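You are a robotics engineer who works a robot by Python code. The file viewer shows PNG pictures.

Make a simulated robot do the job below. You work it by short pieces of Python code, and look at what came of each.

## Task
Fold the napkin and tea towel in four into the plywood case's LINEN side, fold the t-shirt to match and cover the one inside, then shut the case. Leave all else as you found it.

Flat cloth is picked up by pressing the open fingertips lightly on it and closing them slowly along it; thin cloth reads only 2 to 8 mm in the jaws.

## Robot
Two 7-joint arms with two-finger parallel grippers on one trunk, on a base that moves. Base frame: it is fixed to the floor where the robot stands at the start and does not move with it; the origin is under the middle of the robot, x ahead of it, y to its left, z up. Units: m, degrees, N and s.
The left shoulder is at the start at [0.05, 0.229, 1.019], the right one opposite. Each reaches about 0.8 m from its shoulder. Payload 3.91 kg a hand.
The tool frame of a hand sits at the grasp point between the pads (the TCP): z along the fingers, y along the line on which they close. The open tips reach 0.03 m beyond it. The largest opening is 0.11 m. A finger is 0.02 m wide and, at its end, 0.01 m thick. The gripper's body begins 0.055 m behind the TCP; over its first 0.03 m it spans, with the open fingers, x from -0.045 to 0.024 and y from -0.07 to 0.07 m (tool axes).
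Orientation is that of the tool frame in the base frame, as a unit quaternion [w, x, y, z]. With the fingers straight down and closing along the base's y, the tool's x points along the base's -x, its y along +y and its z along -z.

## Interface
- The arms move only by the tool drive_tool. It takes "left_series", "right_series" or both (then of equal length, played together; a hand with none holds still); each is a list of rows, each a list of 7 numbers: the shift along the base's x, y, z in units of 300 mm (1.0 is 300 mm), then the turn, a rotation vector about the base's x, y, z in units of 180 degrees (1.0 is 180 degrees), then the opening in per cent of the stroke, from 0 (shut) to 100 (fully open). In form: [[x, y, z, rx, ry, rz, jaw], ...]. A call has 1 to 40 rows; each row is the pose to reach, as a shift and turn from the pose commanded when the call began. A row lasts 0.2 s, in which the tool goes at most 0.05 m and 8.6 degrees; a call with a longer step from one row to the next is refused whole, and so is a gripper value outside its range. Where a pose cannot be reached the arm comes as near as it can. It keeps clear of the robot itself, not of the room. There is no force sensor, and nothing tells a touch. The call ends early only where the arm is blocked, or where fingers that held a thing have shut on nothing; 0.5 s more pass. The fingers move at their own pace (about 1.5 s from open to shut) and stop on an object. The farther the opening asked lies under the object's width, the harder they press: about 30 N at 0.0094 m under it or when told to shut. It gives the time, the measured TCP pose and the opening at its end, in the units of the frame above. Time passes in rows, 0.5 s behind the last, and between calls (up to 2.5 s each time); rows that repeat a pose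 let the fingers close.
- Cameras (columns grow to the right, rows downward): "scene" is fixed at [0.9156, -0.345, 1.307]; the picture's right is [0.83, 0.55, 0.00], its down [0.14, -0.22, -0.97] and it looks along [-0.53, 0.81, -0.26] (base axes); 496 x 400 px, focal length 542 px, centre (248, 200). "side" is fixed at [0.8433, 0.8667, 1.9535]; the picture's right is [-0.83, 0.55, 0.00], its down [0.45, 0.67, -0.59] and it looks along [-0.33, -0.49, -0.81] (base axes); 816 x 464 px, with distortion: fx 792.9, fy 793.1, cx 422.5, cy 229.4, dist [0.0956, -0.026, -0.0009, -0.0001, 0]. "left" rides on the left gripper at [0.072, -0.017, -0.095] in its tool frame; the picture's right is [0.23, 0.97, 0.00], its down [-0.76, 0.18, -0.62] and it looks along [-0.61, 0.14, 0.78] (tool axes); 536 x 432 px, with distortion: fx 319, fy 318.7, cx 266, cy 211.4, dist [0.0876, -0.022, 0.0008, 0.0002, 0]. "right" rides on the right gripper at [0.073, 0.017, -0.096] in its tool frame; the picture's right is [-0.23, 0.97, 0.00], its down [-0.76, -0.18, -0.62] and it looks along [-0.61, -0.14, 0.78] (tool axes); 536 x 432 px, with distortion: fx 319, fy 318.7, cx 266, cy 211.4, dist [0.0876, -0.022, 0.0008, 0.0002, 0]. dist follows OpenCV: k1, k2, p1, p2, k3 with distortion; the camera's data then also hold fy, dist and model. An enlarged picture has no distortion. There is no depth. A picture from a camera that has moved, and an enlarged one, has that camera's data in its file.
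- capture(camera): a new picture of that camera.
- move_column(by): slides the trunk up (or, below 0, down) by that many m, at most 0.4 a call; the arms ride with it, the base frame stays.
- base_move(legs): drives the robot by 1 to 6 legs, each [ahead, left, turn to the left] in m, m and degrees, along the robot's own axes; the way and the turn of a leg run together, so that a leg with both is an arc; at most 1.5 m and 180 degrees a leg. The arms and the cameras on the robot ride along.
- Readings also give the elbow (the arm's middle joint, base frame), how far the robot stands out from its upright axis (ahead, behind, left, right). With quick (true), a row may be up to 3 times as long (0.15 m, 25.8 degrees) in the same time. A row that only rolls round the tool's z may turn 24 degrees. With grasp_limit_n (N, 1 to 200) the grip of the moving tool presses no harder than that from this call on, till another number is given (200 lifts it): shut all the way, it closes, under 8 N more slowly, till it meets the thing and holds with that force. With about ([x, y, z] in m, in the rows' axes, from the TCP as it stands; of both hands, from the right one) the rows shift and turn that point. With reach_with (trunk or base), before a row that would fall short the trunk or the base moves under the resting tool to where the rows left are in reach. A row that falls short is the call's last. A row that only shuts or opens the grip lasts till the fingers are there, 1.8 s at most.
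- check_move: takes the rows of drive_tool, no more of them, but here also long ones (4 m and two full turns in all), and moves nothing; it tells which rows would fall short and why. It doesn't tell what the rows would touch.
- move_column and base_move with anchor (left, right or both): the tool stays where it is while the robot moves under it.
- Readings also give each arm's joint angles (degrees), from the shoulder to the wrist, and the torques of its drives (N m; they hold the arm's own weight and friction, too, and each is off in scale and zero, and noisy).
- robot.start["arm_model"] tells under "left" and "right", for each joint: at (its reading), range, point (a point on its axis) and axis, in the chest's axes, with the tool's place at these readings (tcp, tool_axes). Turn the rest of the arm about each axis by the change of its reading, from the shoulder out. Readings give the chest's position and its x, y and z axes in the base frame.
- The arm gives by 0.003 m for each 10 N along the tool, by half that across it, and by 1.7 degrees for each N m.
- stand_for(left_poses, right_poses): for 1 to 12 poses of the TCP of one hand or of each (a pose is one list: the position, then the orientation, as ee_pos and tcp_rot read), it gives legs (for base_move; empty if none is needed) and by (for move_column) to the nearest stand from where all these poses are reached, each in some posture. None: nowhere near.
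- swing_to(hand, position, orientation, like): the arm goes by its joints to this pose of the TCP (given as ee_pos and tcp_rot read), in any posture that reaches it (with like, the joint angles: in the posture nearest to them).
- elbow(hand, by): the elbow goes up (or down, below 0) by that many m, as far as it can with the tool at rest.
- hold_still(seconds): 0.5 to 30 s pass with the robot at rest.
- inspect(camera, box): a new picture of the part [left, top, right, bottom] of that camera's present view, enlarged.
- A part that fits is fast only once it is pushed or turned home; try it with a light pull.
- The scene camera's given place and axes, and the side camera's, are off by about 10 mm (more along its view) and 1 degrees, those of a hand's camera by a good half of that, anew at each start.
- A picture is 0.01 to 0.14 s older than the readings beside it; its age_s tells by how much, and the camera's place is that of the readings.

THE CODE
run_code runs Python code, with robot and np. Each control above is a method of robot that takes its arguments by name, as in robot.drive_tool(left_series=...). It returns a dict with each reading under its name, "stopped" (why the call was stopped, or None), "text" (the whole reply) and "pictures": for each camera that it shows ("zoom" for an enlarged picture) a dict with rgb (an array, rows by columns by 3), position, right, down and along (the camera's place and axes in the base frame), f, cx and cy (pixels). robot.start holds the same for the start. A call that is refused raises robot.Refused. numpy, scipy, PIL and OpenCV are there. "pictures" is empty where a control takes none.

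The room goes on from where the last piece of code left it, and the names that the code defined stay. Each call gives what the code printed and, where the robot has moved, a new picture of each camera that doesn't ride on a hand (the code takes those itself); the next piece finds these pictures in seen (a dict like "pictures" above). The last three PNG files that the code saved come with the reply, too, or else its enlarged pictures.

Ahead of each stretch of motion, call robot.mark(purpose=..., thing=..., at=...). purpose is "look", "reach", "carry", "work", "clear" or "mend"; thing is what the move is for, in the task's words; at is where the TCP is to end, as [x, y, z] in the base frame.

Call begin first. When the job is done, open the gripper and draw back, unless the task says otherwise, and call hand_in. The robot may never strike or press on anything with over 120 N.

Request:
begin()

```text
The code runs in /workdir/runs/start0.
clock: 0.0
left_ee_pos: [0.3173, 0.4069, 1.1412]
left_tcp_rot: [0.003, -0.003, 1.0, -0.001]
left_width: 0.11
left_joint angles: [10.4, 138.4, 6.9, 93.5, 140.2, -102.0, 8.0]
left_joint torques: [3.73, 7.46, 2.78, -4.67, -0.04, -0.08, 0.02]
left_elbow: [0.0271, 0.4331, 1.2521]
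right_ee_pos: [0.4134, 0.0071, 1.1311]
right_tcp_rot: [-0.004, 0.002, 1.0, -0.002]
right_width: 0.11
right_joint angles: [143.6, 3.7, -113.3, 67.4, -34.5, 98.2, -123.8]
right_joint torques: [7.59, 3.9, 4.79, -5.34, 0.0, 0.06, 0.08]
right_elbow: [0.2409, -0.2299, 1.2639]
trunk travel left (down, up): [-0.239, 0.264]
robot x, y, heading: [0.002, -0.0006, 0.0]
stands out: [0.46, 0.3, 0.5, 0.3]
chest position: [0.0001, -0.0001, 1.0191]
chest axes: [[1.0, 0.0, 0.0], [0.0, 1.0, 0.0], [0.0, 0.0, 1.0]]
at 0 s; pictures: scene, side
```

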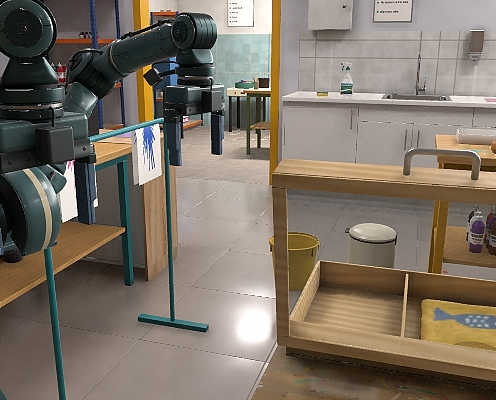

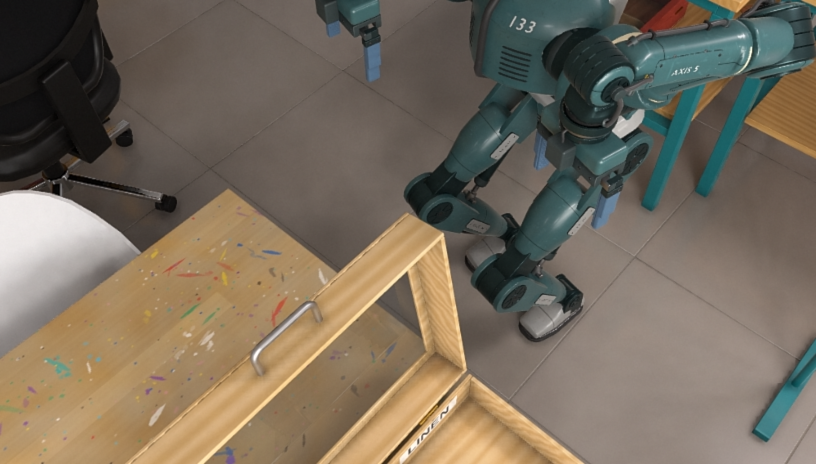

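```python
import json
from PIL import Image
print(robot.start.keys())
for k,v in robot.start.items():
    if k!='pictures': print(k, v if k!='text' else '')
for c,p in robot.start['pictures'].items():
    print(c,{k:v for k,v in p.items() if k!='rgb'})
for c in ['left','right']:
    r=robot.capture(camera=c)
    p=r['pictures'][c]
    print(c,{k:v for k,v in p.items() if k!='rgb'})
    Image.fromarray(p['rgb']).save(f'{c}.png')
```

```text
dict_keys(['stopped', 'text', 'clock', 'left_ee_pos', 'left_tcp_rot', 'left_width', 'left_joint angles', 'left_joint torques', 'left_elbow', 'right_ee_pos', 'right_tcp_rot', 'right_width', 'right_joint angles', 'right_joint torques', 'right_elbow', 'trunk travel left (down, up)', 'robot x, y, heading', 'stands out', 'chest position', 'chest axes', 'pictures', 'arm_model'])
stopped None
text 
clock 0.0
left_ee_pos [0.3173, 0.4069, 1.1412]
left_tcp_rot [0.003, -0.003, 1.0, -0.001]
left_width 0.11
left_joint angles [10.4, 138.4, 6.9, 93.5, 140.2, -102.0, 8.0]
left_joint torques [3.73, 7.46, 2.78, -4.67, -0.04, -0.08, 0.02]
left_elbow [0.0271, 0.4331, 1.2521]
right_ee_pos [0.4134, 0.0071, 1.1311]
right_tcp_rot [-0.004, 0.002, 1.0, -0.002]
right_width 0.11
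right_joint angles [143.6, 3.7, -113.3, 67.4, -34.5, 98.2, -123.8]
right_joint torques [7.59, 3.9, 4.79, -5.34, 0.0, 0.06, 0.08]
right_elbow [0.2409, -0.2299, 1.2639]
trunk travel left (down, up) [-0.239, 0.264]
robot x, y, heading [0.002, -0.0006, 0.0]
stands out [0.46, 0.3, 0.5, 0.3]
chest position [0.0001, -0.0001, 1.0191]
chest axes [[1.0, 0.0, 0.0], [0.0, 1.0, 0.0], [0.0, 0.0, 1.0]]
arm_model {'left': {'at': [10.41, 138.43, 6.89, 93.46, 140.19, -101.97, 7.97], 'range': [[-66.0, 170.0], [-23.0, 147.0], [-147.0, 147.0], [2.0, 144.0], [-164.0, 164.0], [-115.0, 115.0], [-172.0, 172.0]], 'point': [[0.05, 0.1646, 0.0], [0.05, 0.229, 0.0], [0.0374, 0.2907, 0.0684], [0.0273, 0.4329, 0.2333], [0.1188, 0.4336, 0.2687], [0.3163, 0.4071, 0.3121], [0.3166, 0.407, 0.2571]], 'axis': [[0.0, -1.0, 0.0], [0.9835, 0.0, 0.1808], [0.1352, -0.6635, -0.7358], [0.2371, 0.7428, -0.6262], [-0.9684, 0.1297, -0.2128], [-0.1329, -0.9911, 0.0008], [-0.0055, 0.0015, 1.0]], 'slides': [False, False, False, False, False, False, False], 'tcp': [0.3174, 0.4068, 0.1221], 'tool_axes': [[-1.0, -0.0058, -0.0055], [-0.0058, 1.0, -0.0015], [0.0055, -0.0015, -1.0]]}, 'right': {'at': [143.62, 3.67, -113.31, 67.43, -34.51, 98.17, -123.76], 'range': [[-66.0, 170.0], [-23.0, 147.0], [-147.0, 147.0], [2.0, 144.0], [-164.0, 164.0], [-115.0, 115.0], [-172.0, 172.0]], 'point': [[0.05, -0.1646, 0.0], [0.05, -0.229, 0.0], [0.105, -0.2349, 0.0747], [0.2406, -0.2305, 0.2453], [0.3019, -0.1598, 0.2746], [0.4148, 0.0078, 0.3022], [0.4144, 0.0076, 0.2472]], 'axis': [[0.0, -1.0, 0.0], [0.8051, 0.0, -0.5931], [0.5919, -0.0639, 0.8035], [-0.7244, 0.3949, 0.5651], [0.5535, 0.8218, 0.1353], [-0.8297, 0.5582, 0.0045], [-0.0075, -0.0032, -1.0]], 'slides': [False, False, False, False, False, False, False], 'tcp': [0.4134, 0.0072,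 0.1122], 'tool_axes': [[-1.0, 0.0029, 0.0075], [0.0029, 1.0, -0.0032], [-0.0075, -0.0032, -1.0]]}}
scene {'position': array([ 0.9156, -0.345 ,  1.307 ]), 'right': array([0.8341, 0.5516, 0.    ]), 'down': array([ 0.1436, -0.2171, -0.9655]), 'along': array([-0.5326,  0.8053, -0.2603]), 'f': 542.2, 'cx': 248.0, 'cy': 200.0, 'age_s': 0.05}
right {'position': array([0.3414, 0.0238, 1.2276]), 'right': array([ 0.2297,  0.9733, -0.0048]), 'down': array([ 0.7653, -0.1775,  0.6187]), 'along': array([ 0.6013, -0.1458, -0.7855]), 'f': 319.0, 'cx': 266.0, 'cy': 211.4, 'fy': 318.7, 'dist': array([ 0.0876, -0.022 ,  0.0008,  0.0002,  0.    ]), 'model': 'radial', 'age_s': 0.041}
left {'position': array([0.2447, 0.3905, 1.2356]), 'right': array([-0.2333,  0.9724, -0.0031]), 'down': array([0.7566, 0.1835, 0.6276]), 'along': array([ 0.6108,  0.1441, -0.7785]), 'f': 319.0, 'cx': 266.0, 'cy': 211.4, 'fy': 318.7, 'dist': array([ 0.0876, -0.022 ,  0.0008,  0.0002,  0.    ]), 'model': 'radial', 'age_s': 0.025}
side {'position': array([0.8433, 0.8667, 1.9535]), 'right': array([-0.8328,  0.5536,  0.    ]), 'down': array([ 0.4462,  0.6712, -0.5919]), 'along': array([-0.3277, -0.4929, -0.806 ]), 'f': 792.9, 'cx': 422.5, 'cy': 229.4, 'fy': 793.1, 'dist': array([ 0.0956, -0.026 , -0.0009, -0.0001,  0.    ]), 'model': 'radial', 'age_s': 0.037}
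left {'position': array([0.2447, 0.3905, 1.2356]), 'right': array([-0.2333,  0.9724, -0.0031]), 'down': array([0.7566, 0.1835, 0.6276]), 'along': array([ 0.6108,  0.1441, -0.7785]), 'f': 319.0, 'cx': 266.0, 'cy': 211.4, 'fy': 318.7, 'dist': array([ 0.0876, -0.022 ,  0.0008,  0.0002,  0.    ]), 'model': 'radial', 'age_s': 0.025}
right {'position': array([0.3414, 0.0238, 1.2276]), 'right': array([ 0.2297,  0.9733, -0.0048]), 'down': array([ 0.7653, -0.1775,  0.6187]), 'along': array([ 0.6013, -0.1458, -0.7855]), 'f': 319.0, 'cx': 266.0, 'cy': 211.4, 'fy': 318.7, 'dist': array([ 0.0876, -0.022 ,  0.0008,  0.0002,  0.    ]), 'model': 'radial', 'age_s': 0.041}
at 0 s; pictures: left.png, right.png
```

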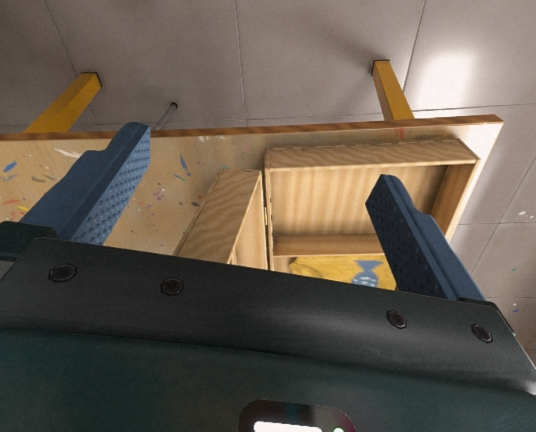

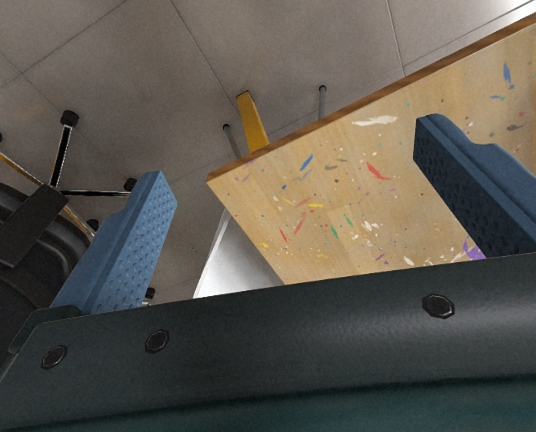

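```python
import cv2
def save(p,name,s=1):
    im=Image.fromarray(p['rgb'])
    if s!=1: im=im.resize((int(im.width*s),int(im.height*s)),Image.LANCZOS)
    im.save(name)
save(robot.start['pictures']['scene'],'a.png',2.5)
save(robot.start['pictures']['side'],'b.png',1.7)
r=robot.inspect(camera='scene',box=[260,130,496,400])
save(r['pictures']['zoom'],'c.png')
print({k:v for k,v in r['pictures']['zoom'].items() if k!='rgb'}, r['pictures']['zoom']['rgb'].shape)
```

```text
{'position': array([ 0.9156, -0.345 ,  1.307 ]), 'right': array([0.8341, 0.5516, 0.    ]), 'down': array([ 0.1436, -0.2171, -0.9655]), 'along': array([-0.5326,  0.8053, -0.2603]), 'f': 803.3, 'cx': 128.6, 'cy': 103.7, 'age_s': 0.05} (400, 496, 3)
at 0 s; pictures: a.png, b.png, c.png
```

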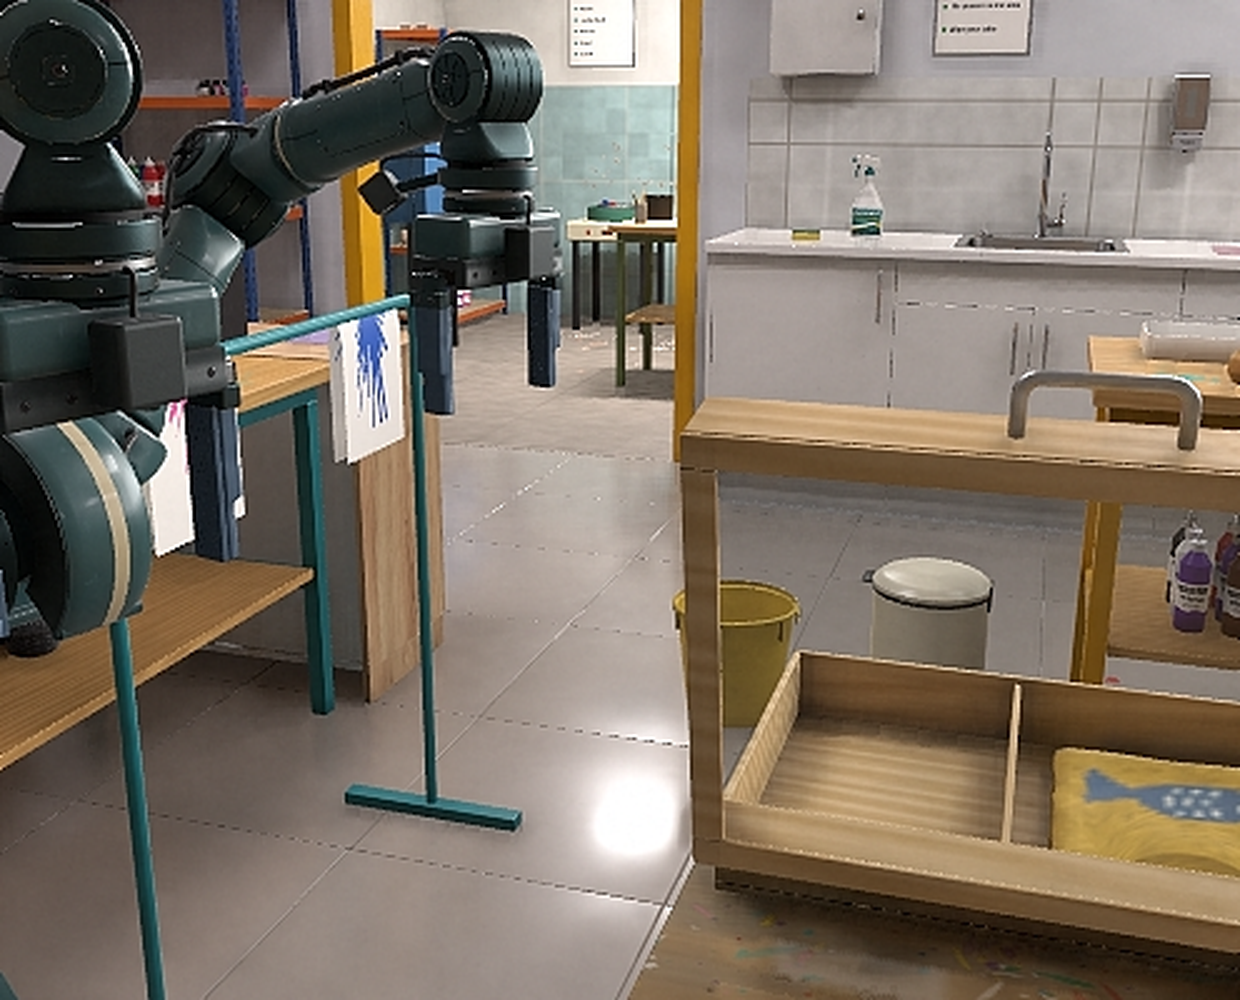

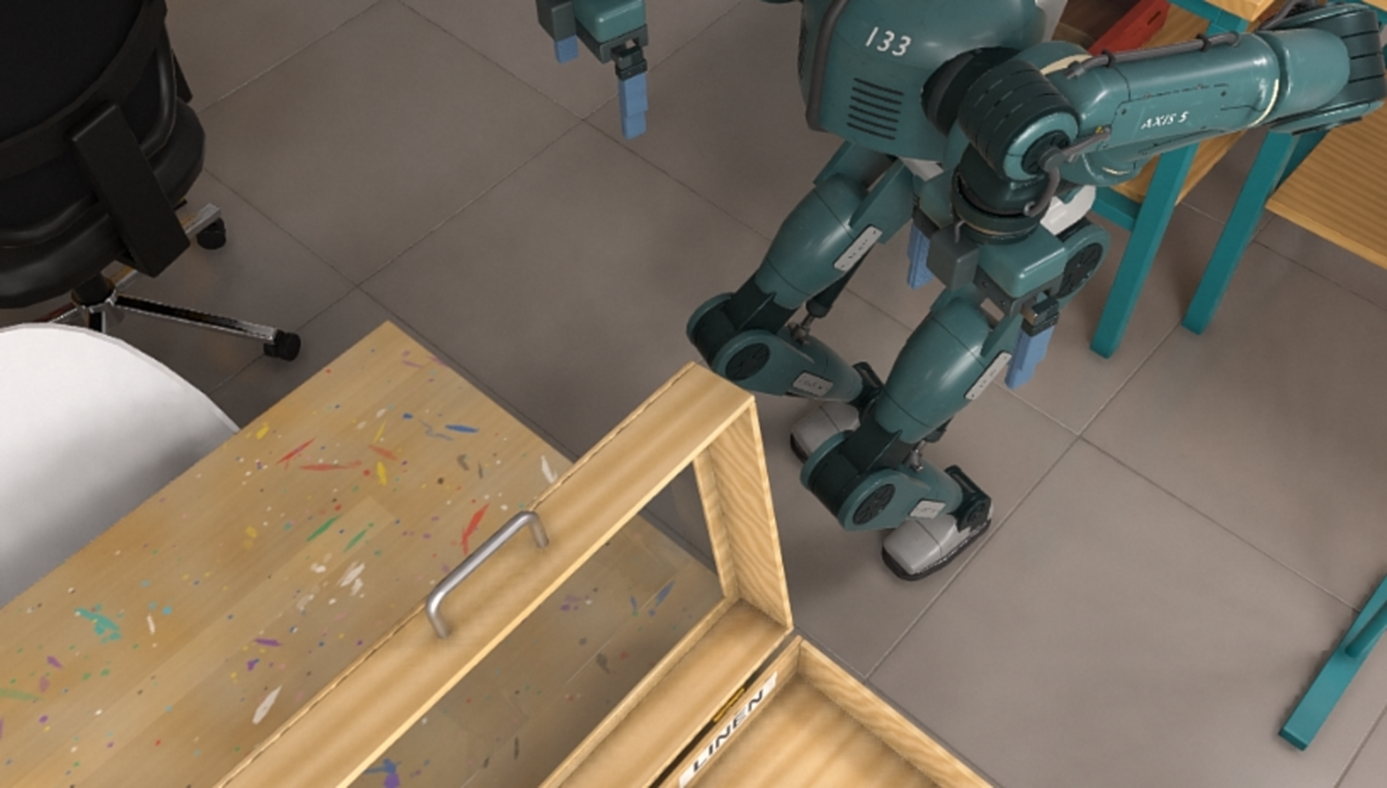

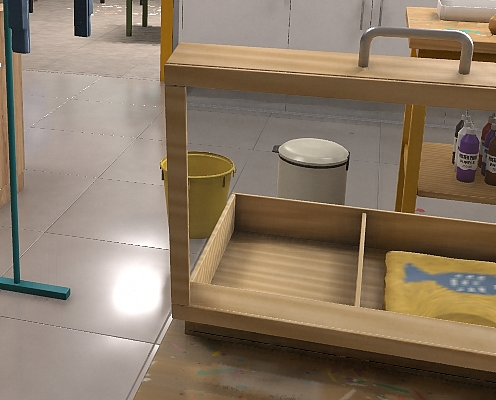

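```python
from scipy.spatial.transform import Rotation as Rot
np.set_printoptions(precision=4,suppress=True,linewidth=150)
def ray(p,u,v):
    fx=p['f']; fy=p.get('fy',fx)
    K=np.array([[fx,0,p['cx']],[0,fy,p['cy']],[0,0,1.]])
    d=np.array(p.get('dist',np.zeros(5)),float)
    xy=cv2.undistortPoints(np.array([[[u,v]]],float),K,d).ravel()
    w=np.array(p['right'])*xy[0]+np.array(p['down'])*xy[1]+np.array(p['along'])
    return np.array(p['position'],float),w/np.linalg.norm(w)
def onz(p,u,v,z):
    o,d=ray(p,u,v); return o+d*(z-o[2])/d[2]
def tri(*obs):
    A=np.zeros((3,3));b=np.zeros(3);rs=[]
    for p,u,v in obs:
        o,d=ray(p,u,v);M=np.eye(3)-np.outer(d,d);A+=M;b+=M@o;rs.append((o,M))
    x=np.linalg.solve(A,b)
    return x,[float(np.linalg.norm(M@(x-o))) for o,M in rs]
def proj(p,X):
    X=np.atleast_2d(np.array(X,float))-np.array(p['position'])
    c=np.stack([X@np.array(p['right']),X@np.array(p['down']),X@np.array(p['along'])],1)
    x=c[:,0]/c[:,2];y=c[:,1]/c[:,2]
    d=p.get('dist',np.zeros(5));r2=x*x+y*y
    k=1+d[0]*r2+d[1]*r2**2
    xd=x*k+2*d[2]*x*y+d[3]*(r2+2*x*x);yd=y*k+d[2]*(r2+2*y*y)+2*d[3]*x*y
    return np.stack([xd*p['f']+p['cx'],yd*p.get('fy',p['f'])+p['cy']],1)
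def cap(c): return robot.capture(camera=c)['pictures'][c]
S0=robot.start['pictures']['scene'];D0=robot.start['pictures']['side'];L0=cap('left');R0=cap('right')
print('table near-right',tri((R0,207,181),(D0,228,188)))
print('lid top corner outer',tri((S0,680/2.5,436/2.5),(D0,693/1.7,363/1.7)))
print('lid top corner inner',tri((S0,703/2.5,399/2.5),(D0,753/1.7,398/1.7)))
print('handle foot1',tri((S0,1017/2.5,436/2.5),(D0,543/1.7,545/1.7)))
print('handle foot2',tri((S0,1187/2.5,447/2.5),(D0,443/1.7,635/1.7)))
print('case hinge near corner',tri((L0,267,149),(D0,797/1.7,635/1.7)))
print('case front near corner',tri((L0,478,158),(S0,801/2.5,652/2.5)))
print('case front div',tri((L0,478,158),(S0,801/2.5,652/2.5)))
save(L0,'a.png',2.5);save(R0,'b.png',2.5)
```

```text
table near-right (array([ 0.6144, -0.1507,  0.7585]), [0.0033719997368871616, 0.0033719997368871165])
lid top corner outer (array([0.511 , 0.3326, 1.1334]), [0.0007820977005339715, 0.0007820977005339392])
lid top corner inner (array([0.4945, 0.3906, 1.144 ]), [0.0022867312692068597, 0.0022867312692069503])
handle foot1 (array([0.6866, 0.413 , 1.1405]), [9.26925216014334e-05, 9.269252160149404e-05])
handle foot2 (array([0.7739, 0.4358, 1.1407]), [0.00019819506559313931, 0.00019819506559322245])
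case hinge near corner (array([0.4693, 0.4417, 0.8013]), [0.002988971960731499, 0.0029889719607312706])
case front near corner (array([0.4015, 0.7296, 0.8383]), [0.005893411028877023, 0.005893411028876781])
case front div (array([0.4015, 0.7296, 0.8383]), [0.005893411028877023, 0.005893411028876781])
at 0 s; pictures: a.png, b.png
```

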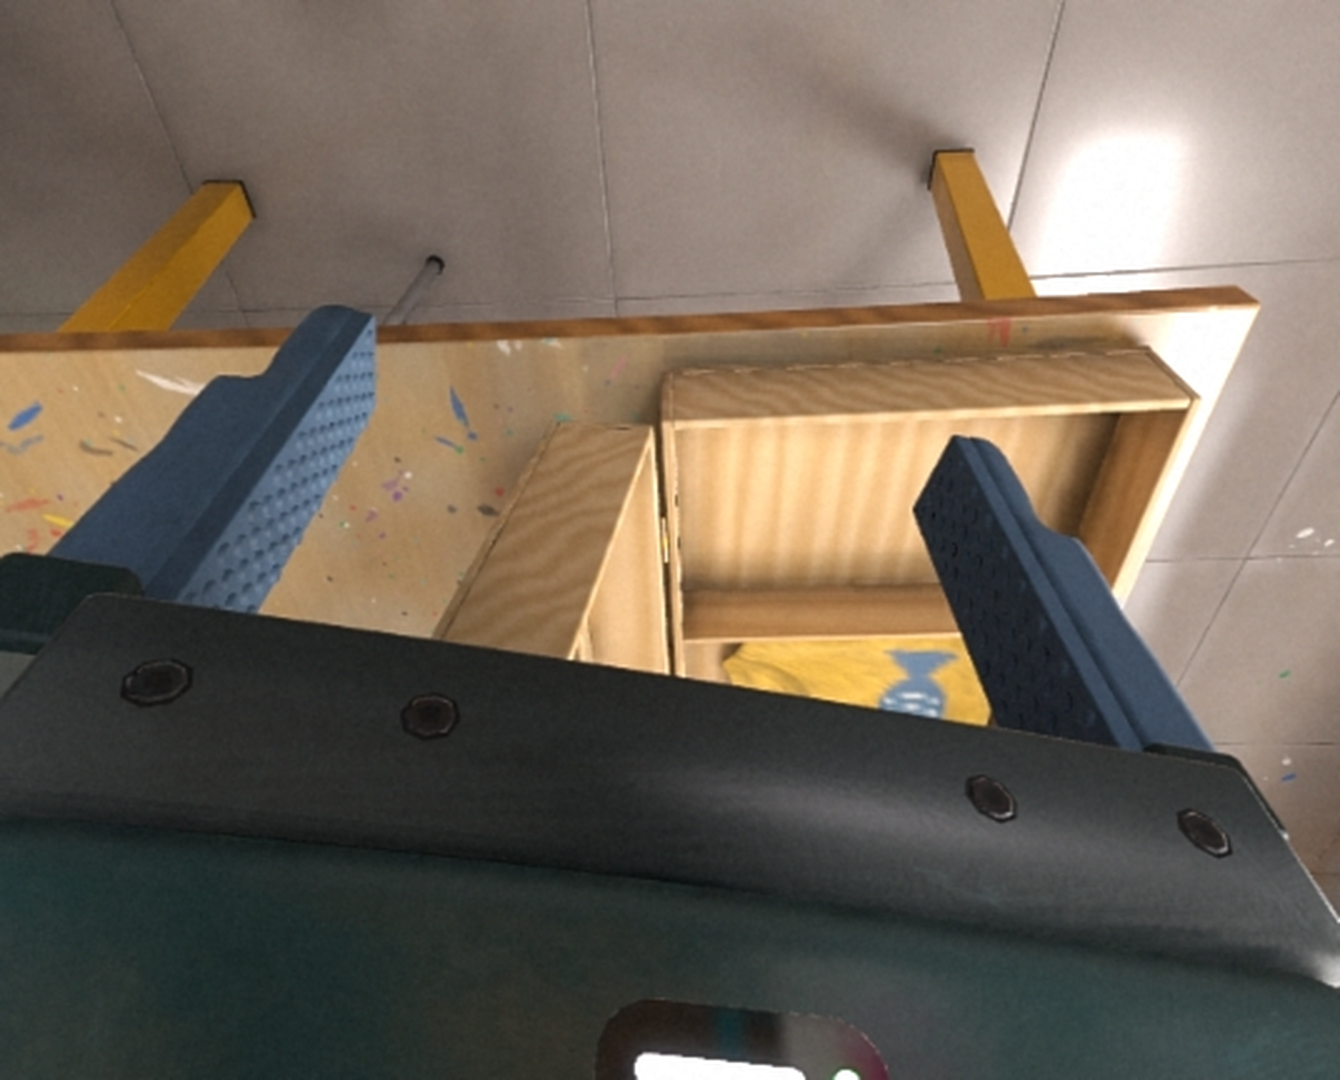

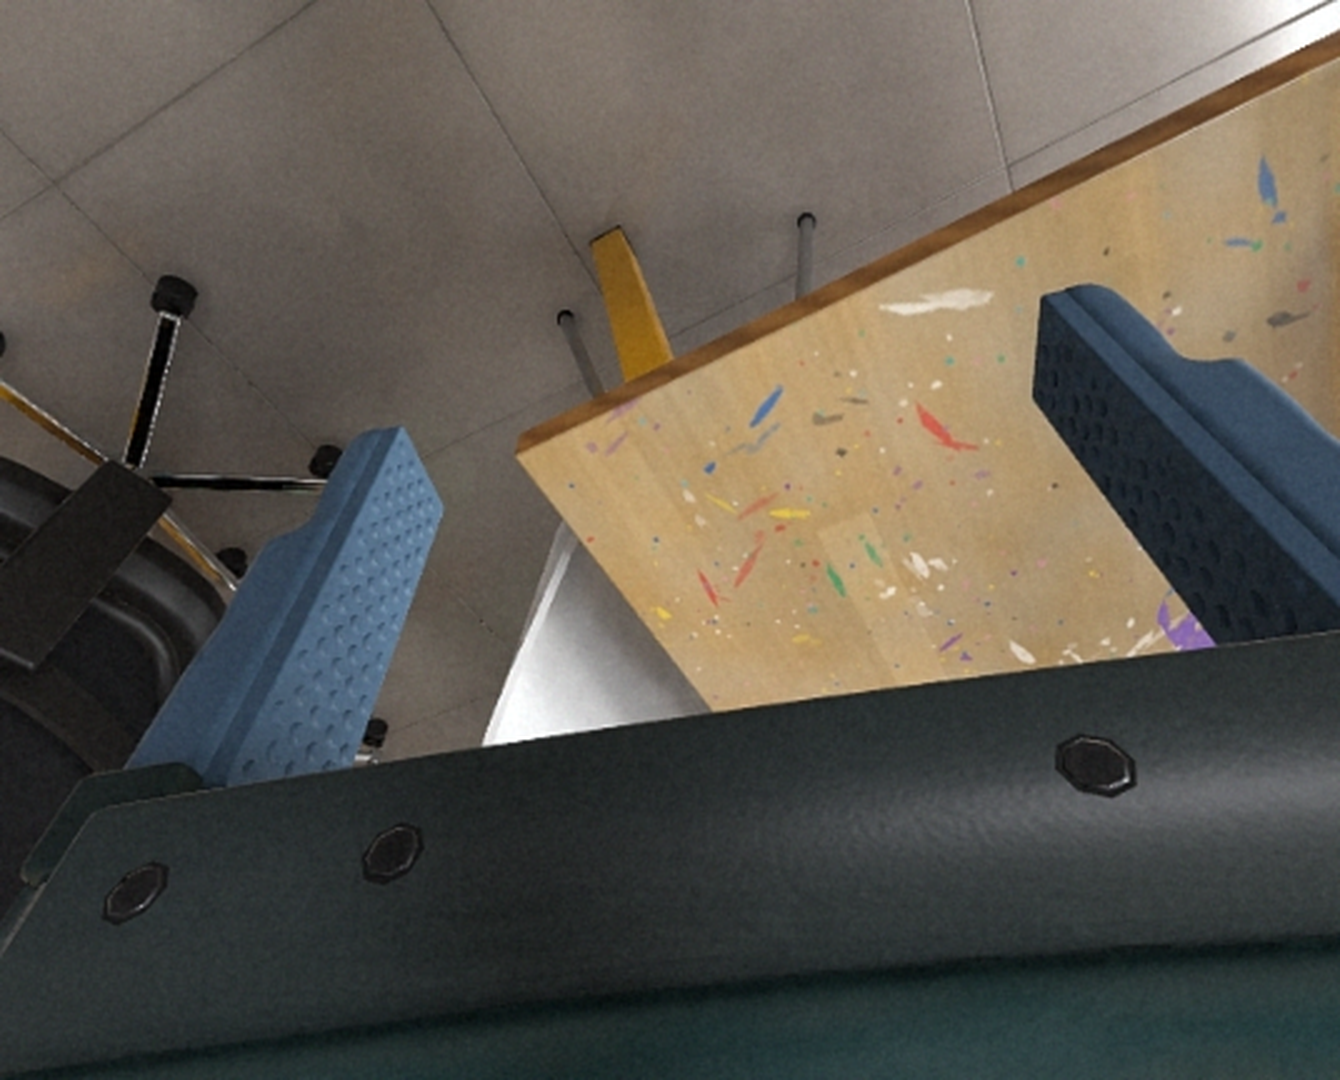

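```python
for n,(u,v) in dict(rackfootL=(139,319),rackfootR=(208,330),bucket=(296,290),bench_leg=(128,285),board=(148,280),board2=(177,258),cab=(400,212),cabL=(283,196)).items():
    print(n,onz(S0,u,v,0))
print('bin top',[onz(S0,372,233,z) for z in (0.25,0.3,0.4)])
print('bucket top',[onz(S0,295,240,z) for z in (0.25,0.3)])
print('trolley top',[onz(S0,436,147,z) for z in (0.75,0.85,0.9)])
for n,(u,v) in dict(rackfoot=(762,437),leg1=(650,208),leg2=(703,195),footL=(535,340),chaircaster=(166,205)).items():
    print(n,onz(D0,u,v,0))
for z in (0.74,0.75,0.76):
    print(z,onz(L0,1260/2.5,306/2.5,z),onz(R0,517/2.5,455/2.5,z),onz(D0,388/1.7,321/1.7,z),onz(R0,712/2.5,710/2.5,z),onz(D0,0,607/1.7,z))
print(onz(L0,950/2.5,150/2.5,0),onz(L0,225/2.5,182/2.5,0),onz(R0,607/2.5,232/2.5,0))
r=robot.inspect(camera='scene',box=[396,100,496,300]);save(r['pictures']['zoom'],'a.png',2)
r=robot.inspect(camera='scene',box=[380,280,496,380]);save(r['pictures']['zoom'],'b.png',2)
```

```text
rackfootL [-0.9355  1.4452  0.    ]
rackfootR [-0.5719  1.5487  0.    ]
bucket [-0.436   2.1974  0.    ]
bench_leg [-1.29    1.7161  0.    ]
board [-1.2432  1.8342  0.    ]
board2 [-1.3364  2.2068  0.    ]
cab [-0.456  4.087  0.   ]
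cabL [-1.5614  4.0044  0.    ]
bin top [array([-0.1879,  2.697 ,  0.25  ]), array([-0.1357,  2.5531,  0.3   ]), array([-0.0313,  2.2653,  0.4   ])]
bucket top [array([-0.5182,  2.3239,  0.25  ]), array([-0.4503,  2.1976,  0.3   ])]
trolley top [array([0.0514, 3.0717, 0.75  ]), array([0.2066, 2.4583, 0.85  ]), array([0.2841, 2.1516, 0.9   ])]
rackfoot [-0.3038  0.6862  0.    ]
leg1 [-0.5826 -0.0064  0.    ]
leg2 [-0.7533  0.046   0.    ]
footL [0.0001 0.1601 0.    ]
chaircaster [ 0.6587 -0.8454  0.    ]
0.74 [0.3707 0.8031 0.74  ] [ 0.6244 -0.1555  0.74  ] [ 0.6126 -0.1684  0.74  ] [ 0.9367 -0.0736  0.74  ] [ 1.0796 -0.0444  0.74  ]
0.75 [0.3681 0.7948 0.75  ] [ 0.6186 -0.1518  0.75  ] [ 0.6145 -0.1598  0.75  ] [ 0.9245 -0.0716  0.75  ] [ 1.0776 -0.0369  0.75  ]
0.76 [0.3656 0.7865 0.76  ] [ 0.6128 -0.1482  0.76  ] [ 0.6164 -0.1513  0.76  ] [ 0.9123 -0.0696  0.76  ] [ 1.0757 -0.0293  0.76  ]
[0.4516 0.8496 0.    ] [ 0.7397 -0.1456  0.    ] [ 0.7087 -0.1586  0.    ]
at 0 s; pictures: a.png, b.png
```

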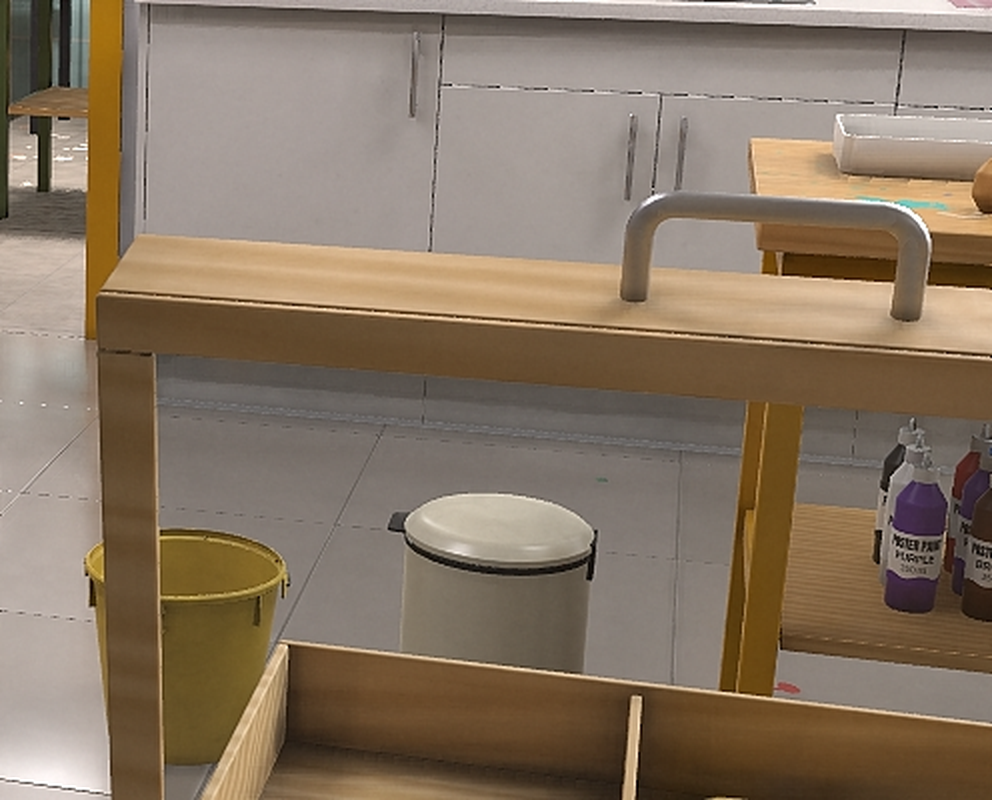

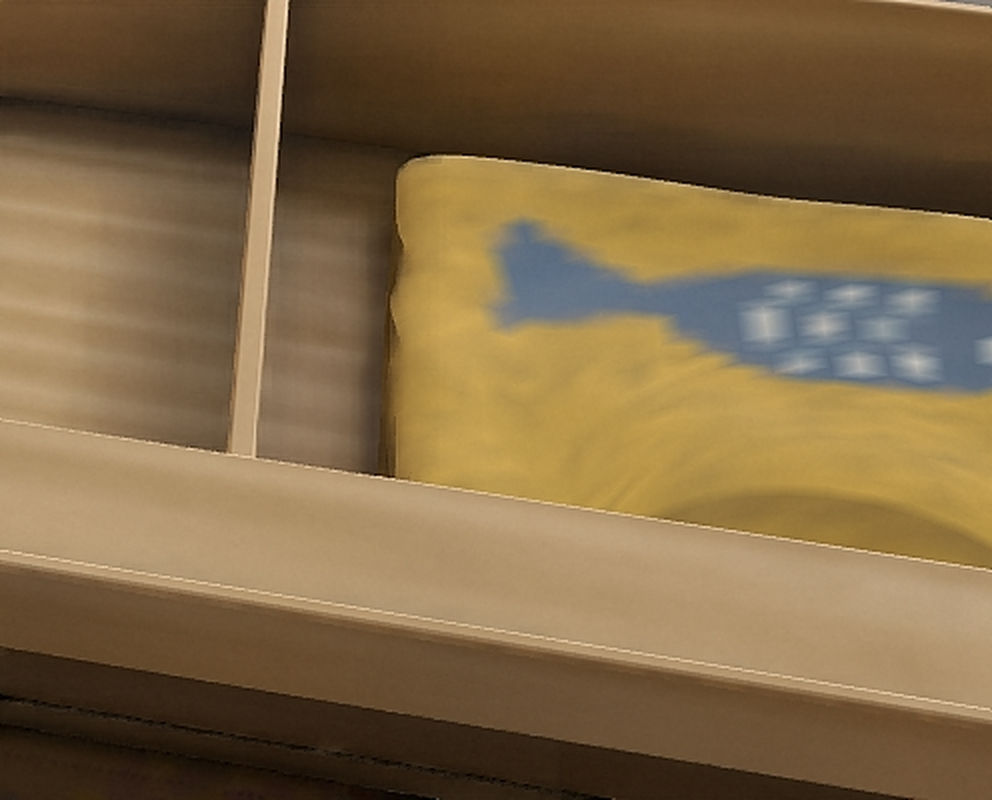

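```python
def q2R(q): return Rot.from_quat([q[1],q[2],q[3],q[0]])
def R2q(R):
    x,y,z,w=R.as_quat(); return [float(w),float(x),float(y),float(z)]
ST=dict(robot.start)
CMD={}
def sync(r,hands=('left','right')):
    for h in hands:
        j=CMD[h][2] if h in CMD else 100.
        CMD[h]=[np.array(r[h+'_ee_pos'],float),q2R(r[h+'_tcp_rot']),j]
sync(ST)
def rows_from(h,poses):
    p0,R0_,_=CMD[h]
    return [[*((np.array(p)-p0)/0.3).tolist(),*((R*R0_.inv()).as_rotvec()/np.pi).tolist(),float(np.clip(j,0,100))] for p,R,j in poses]
def interp(a,b,n,ease=False):
    out=[]
    dv=(b[1]*a[1].inv()).as_rotvec()
    for i in range(1,n+1):
        t=i/n
        if ease: t=0.5*t+0.5*(3*t*t-2*t**3)
        out.append([np.array(a[0])+(np.array(b[0])-np.array(a[0]))*t,Rot.from_rotvec(dv*t)*a[1],a[2]+(b[2]-a[2])*t])
    return out
def nsteps(a,b,v=0.04,w=7.):
    return max(1,int(np.ceil(np.linalg.norm(np.array(b[0])-np.array(a[0]))/v)),int(np.ceil(np.degrees((b[1]*a[1].inv()).magnitude())/w)))
def show(r,full=False):
    print('t',r['clock'],'stopped',r['stopped'],'base',r.get('robot x, y, heading'),'chest z',r['chest position'][2])
    for h in ('left','right'):
        print(' ',h,r[h+'_ee_pos'],'err',np.round(np.array(r[h+'_ee_pos'])-CMD[h][0],4),'rerr %.1f'%np.degrees((q2R(r[h+'_tcp_rot'])*CMD[h][1].inv()).magnitude()),'w',r[h+'_width'],'q',r[h+'_joint angles'])
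    if full or r['stopped']: print(r['text'])
def play(left=None,right=None,**kw):
    global ST
    P={h:v for h,v in (('left',left),('right',right)) if v}
    n=max(len(v) for v in P.values())
    for h in P: P[h]=P[h]+[P[h][-1]]*(n-len(P[h]))
    for i in range(0,n,40):
        a={h+'_series':rows_from(h,v[i:i+40]) for h,v in P.items()}
        r=robot.drive_tool(**a,**kw); ST=r
        for h,v in P.items(): CMD[h]=list(v[i:i+40][-1])
        if r['stopped']:
            show(r); sync(r,P.keys()); return r
    show(r); return r
def check(left=None,right=None):
    P={h:v for h,v in (('left',left),('right',right)) if v}
    n=max(len(v) for v in P.values())
    for h in P: P[h]=P[h]+[P[h][-1]]*(n-len(P[h]))
    r=robot.check_move(**{h+'_series':rows_from(h,v) for h,v in P.items()})
    print(r['text']); return r
DOWN=q2R([0,0,1,0])
def ori(yaw=0,tilt=0,roll=0):
    return Rot.from_euler('z',yaw,degrees=True)*Rot.from_euler('y',-tilt,degrees=True)*Rot.from_euler('x',roll,degrees=True)*DOWN
tg=[np.array([0.36,0.50,1.33]),ori(20,38),100]
rows=interp(CMD['left'],tg,7)
check(left=rows)
```

```text
every row is in reach
at 0 s; pictures: scene, side
```

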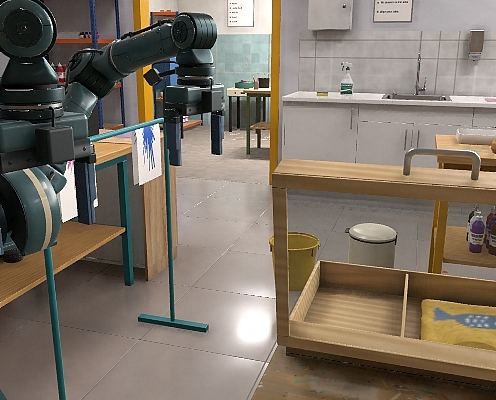

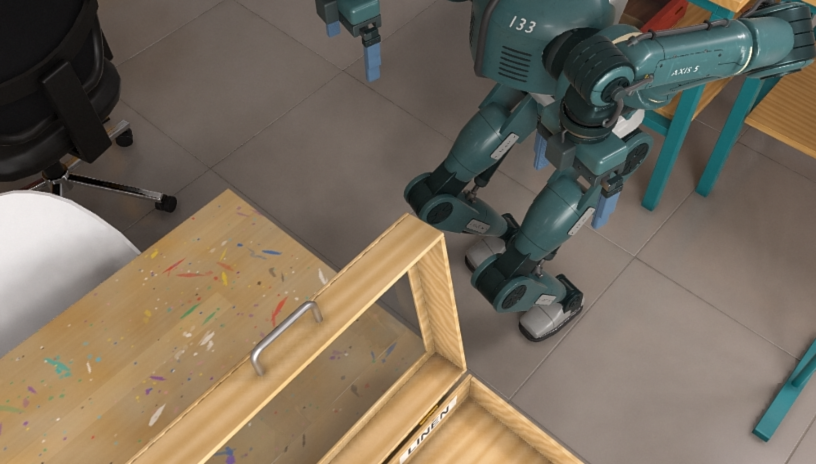

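```python
robot.mark(purpose='look',thing='napkin, tea towel and t-shirt',at=tg[0].tolist())
r=play(left=rows)
L1=cap('left')
def saverot(p,name,s=2):
    im=Image.fromarray(p['rgb']); im=im.resize((int(im.width*s),int(im.height*s)),Image.LANCZOS).rotate(180); im.save(name)
save(L1,'a.png',2.5)
```

```text
t 1.9 stopped None base [0.002, -0.0006, 0.0] chest z 1.0187
  left [0.3602, 0.5002, 1.3305] err [0.0002 0.0002 0.0005] rerr 0.2 w 0.11 q [5.4, 140.6, 22.6, 57.7, 122.9, -96.2, 9.6]
  right [0.4134, 0.0071, 1.1312] err [0.     0.     0.0001] rerr 0.0 w 0.11 q [143.6, 3.6, -113.3, 67.4, -34.5, 98.2, -123.8]
at 2 s; pictures: scene, side, a.png
```

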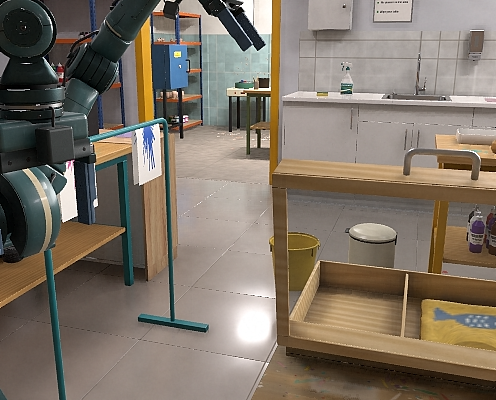

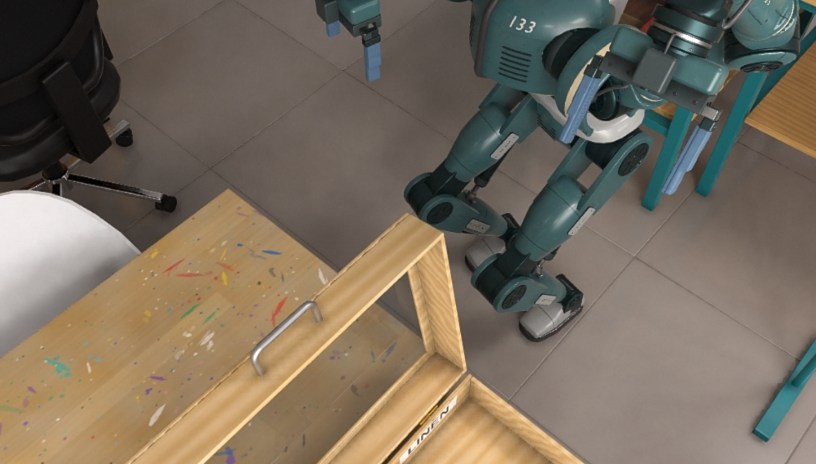

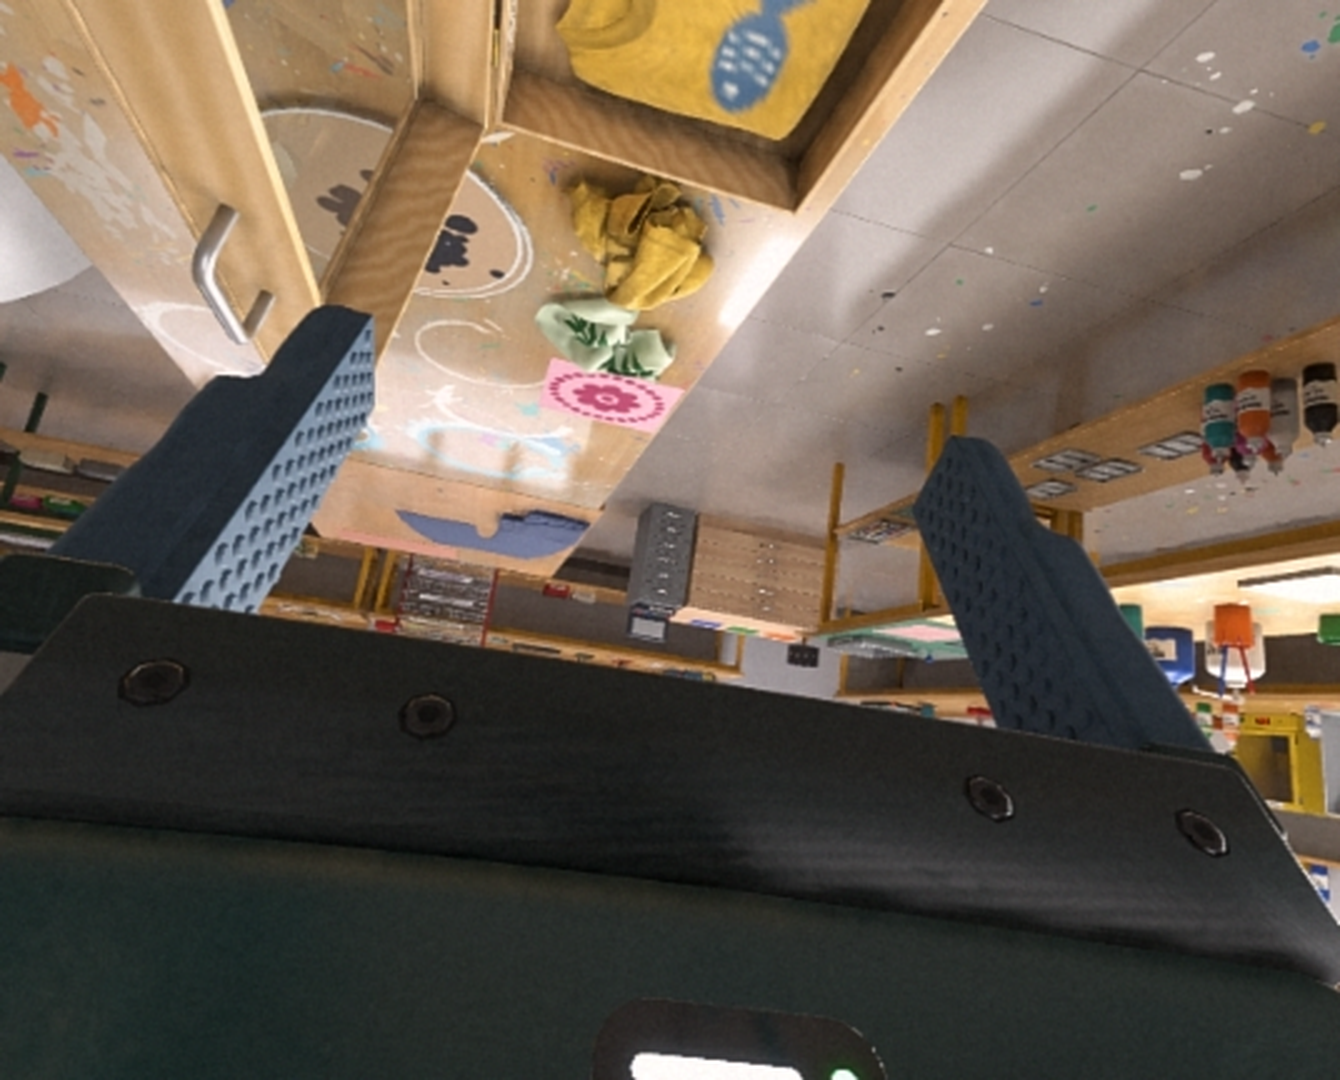

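```python
def zoom(c,box): return robot.inspect(camera=c,box=[float(b) for b in box])['pictures']['zoom']
Z1=zoom('left',[185,55,325,180]);saverot(Z1,'a.png',2)
Z2=zoom('left',[115,150,285,250]);saverot(Z2,'b.png',2)
def topdown(p,z,x0,x1,y0,y1,s=1000,frame=None):
    # picture: up = +x of frame, left = +y of frame
    xs=np.arange(x1,x0,-1/s);ys=np.arange(y1,y0,-1/s)
    X,Y=np.meshgrid(xs,ys,indexing='ij')
    P=np.stack([X.ravel(),Y.ravel(),np.full(X.size,z)],1)
    if frame is not None: P=frame(P)
    uv=proj(p,P)
    d=(P-np.array(p['position']))
    dz=d@np.array(p['along']); rr=np.hypot(d@np.array(p['right']),d@np.array(p['down']))/np.maximum(dz,1e-6)
    uv[(dz<=0.01)|(rr>1.4)]=-10
    im=cv2.remap(p['rgb'],uv[:,0].reshape(X.shape).astype('f4'),uv[:,1].reshape(X.shape).astype('f4'),cv2.INTER_CUBIC)
    return im
def grid(im,x0,x1,y0,y1,s=1000,step=0.1,col=(0,255,255)):
    im=im.copy(); ov=im.copy()
    for x in np.arange(np.ceil(x0/step)*step,x1+1e-9,step):
        r=int(round((x1-x)*s)); cv2.line(ov,(0,r),(im.shape[1],r),col,1); cv2.putText(im,'%.2f'%x,(2,r-2),0,0.45,(255,255,255),1);cv2.putText(ov,'%.2f'%x,(2,r-2),0,0.45,(255,255,255),1)
    for y in np.arange(np.ceil(y0/step)*step,y1+1e-9,step):
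        c=int(round((y1-y)*s)); cv2.line(ov,(c,0),(c,im.shape[0]),col,1); cv2.putText(im,'%.2f'%y,(c+2,12),0,0.45,(255,255,255),1);cv2.putText(ov,'%.2f'%y,(c+2,12),0,0.45,(255,255,255),1)
    return cv2.addWeighted(im,0.7,ov,0.3,0)
b=(0.3,3.6,-0.3,2.0)
Image.fromarray(grid(topdown(L1,0.755,*b,s=350),*b,s=350,step=0.2)).save('c.png')
for n,(u,v) in dict(leg=(960,397),leg2=(838,465),far=(640,505)).items(): print(n,onz(L1,u/2.5,v/2.5,0))
```

```text
leg [2.2154 2.6637 0.    ]
leg2 [3.1246 2.8937 0.    ]
far [4.6995 2.6429 0.    ]
at 2 s; pictures: a.png, b.png, c.png
```

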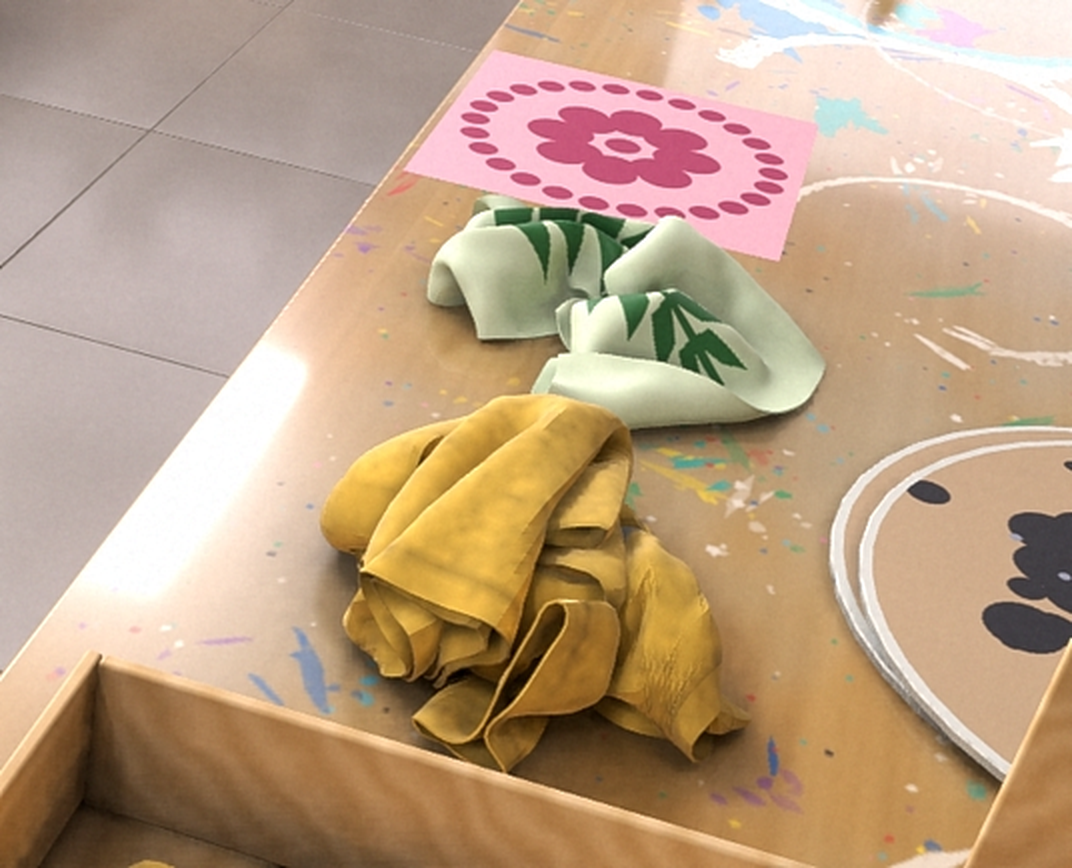

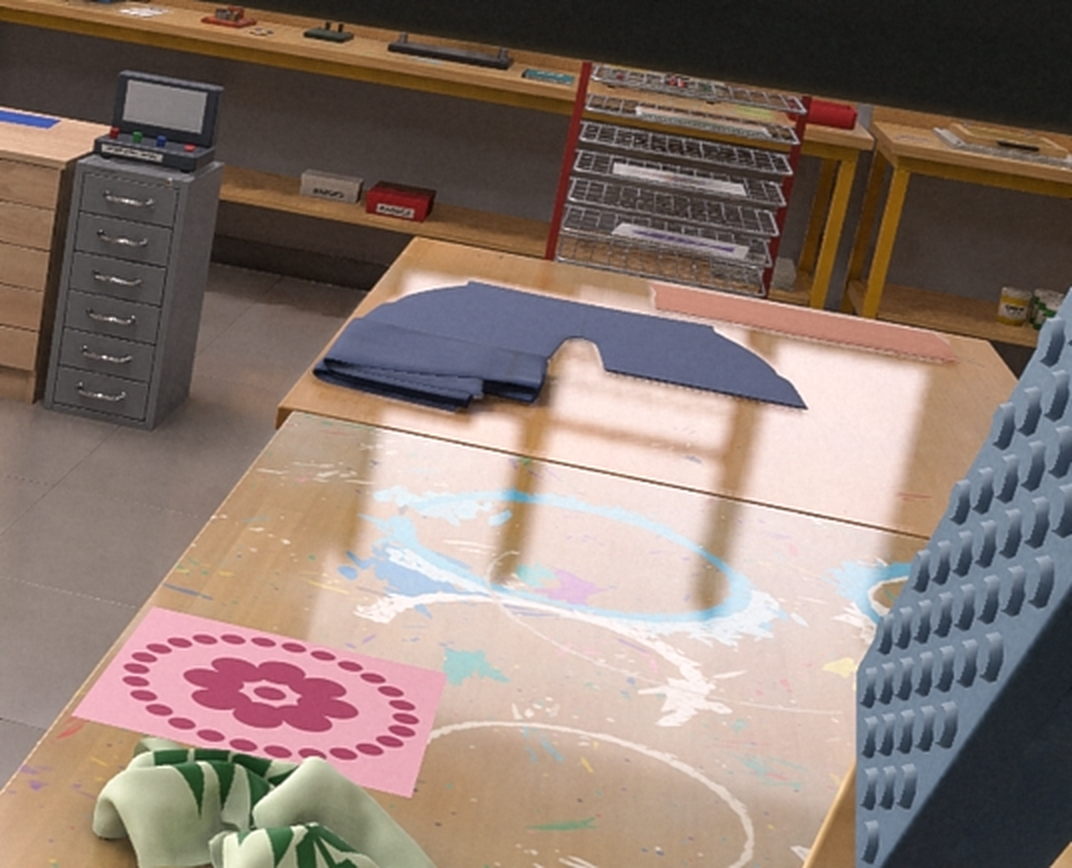

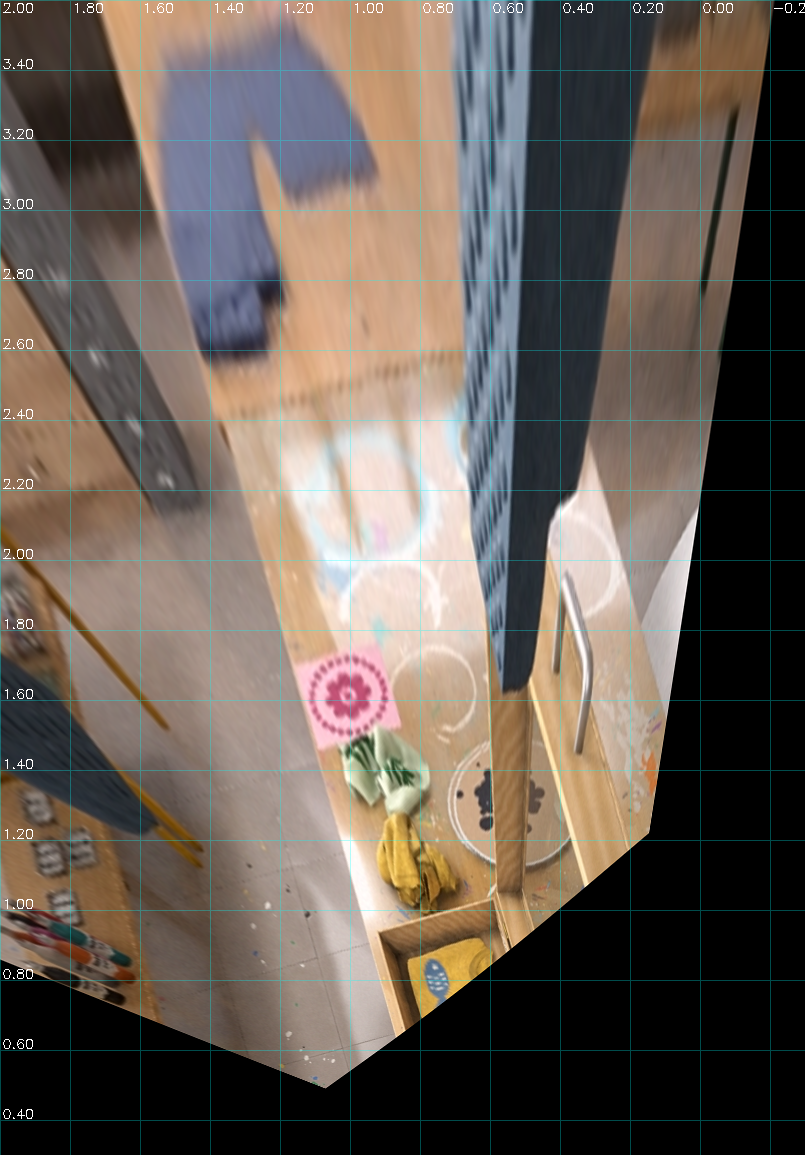

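```python
print('leg',tri((L0,225/2.5,182/2.5),(R0,607/2.5,230/2.5)))
print('chair leg',tri((L0,434/2.5,264/2.5),(R0,807/2.5,220/2.5)))
print('caster',tri((D0,166,203),(R0,325/2.5,460/2.5)))
print('tile x',tri((L0,615/2.5,299/2.5),(R0,1008/2.5,166/2.5)))
print('blue splat',tri((L0,25/2.5,415/2.5),(R0,767/2.5,405/2.5),(D0,461/1.7,429/1.7)))
print('white splat',tri((L0,170/2.5,383/2.5),(R0,935/2.5,303/2.5),(D0,547/1.7,470/1.7)))
print('blue splat2',tri((L0,458/2.5,405/2.5),(R0,1268/2.5,182/2.5),(D0,665/1.7,593/1.7)))
print('blue splat2 hands',tri((L0,458/2.5,405/2.5),(R0,1268/2.5,182/2.5)))
Za=zoom('side',[440,130,816,464]);save(Za,'a.png',1.6)
Zb=zoom('scene',[0,100,300,400]);save(Zb,'b.png',2.4)
```

```text
leg (array([ 0.726 , -0.154 , -0.0098]), [0.017505530178637305, 0.0175055301786372])
chair leg (array([ 0.7795,  0.141 , -0.0175]), [0.012643761535686547, 0.01264376153568655])
caster (array([ 0.7082, -0.4202,  0.5133]), [0.015026763472600688, 0.015026763472600834])
tile x (array([ 0.7746,  0.4289, -0.0277]), [0.008859744057940643, 0.008859744057940511])
blue splat (array([0.6197, 0.032 , 0.7573]), [0.011497100919403331, 0.006732116273161969, 0.006124047624531107])
white splat (array([0.5678, 0.1347, 0.7675]), [0.006107426722816037, 0.00355785056425958, 0.005033631429822727])
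blue splat2 (array([0.5436, 0.313 , 0.7571]), [0.005591632747622474, 0.005480405073732599, 0.004732887410932746])
blue splat2 hands (array([0.5513, 0.3147, 0.7466]), [0.003059016670354921, 0.0030590166703549815])
at 2 s; pictures: a.png, b.png
```

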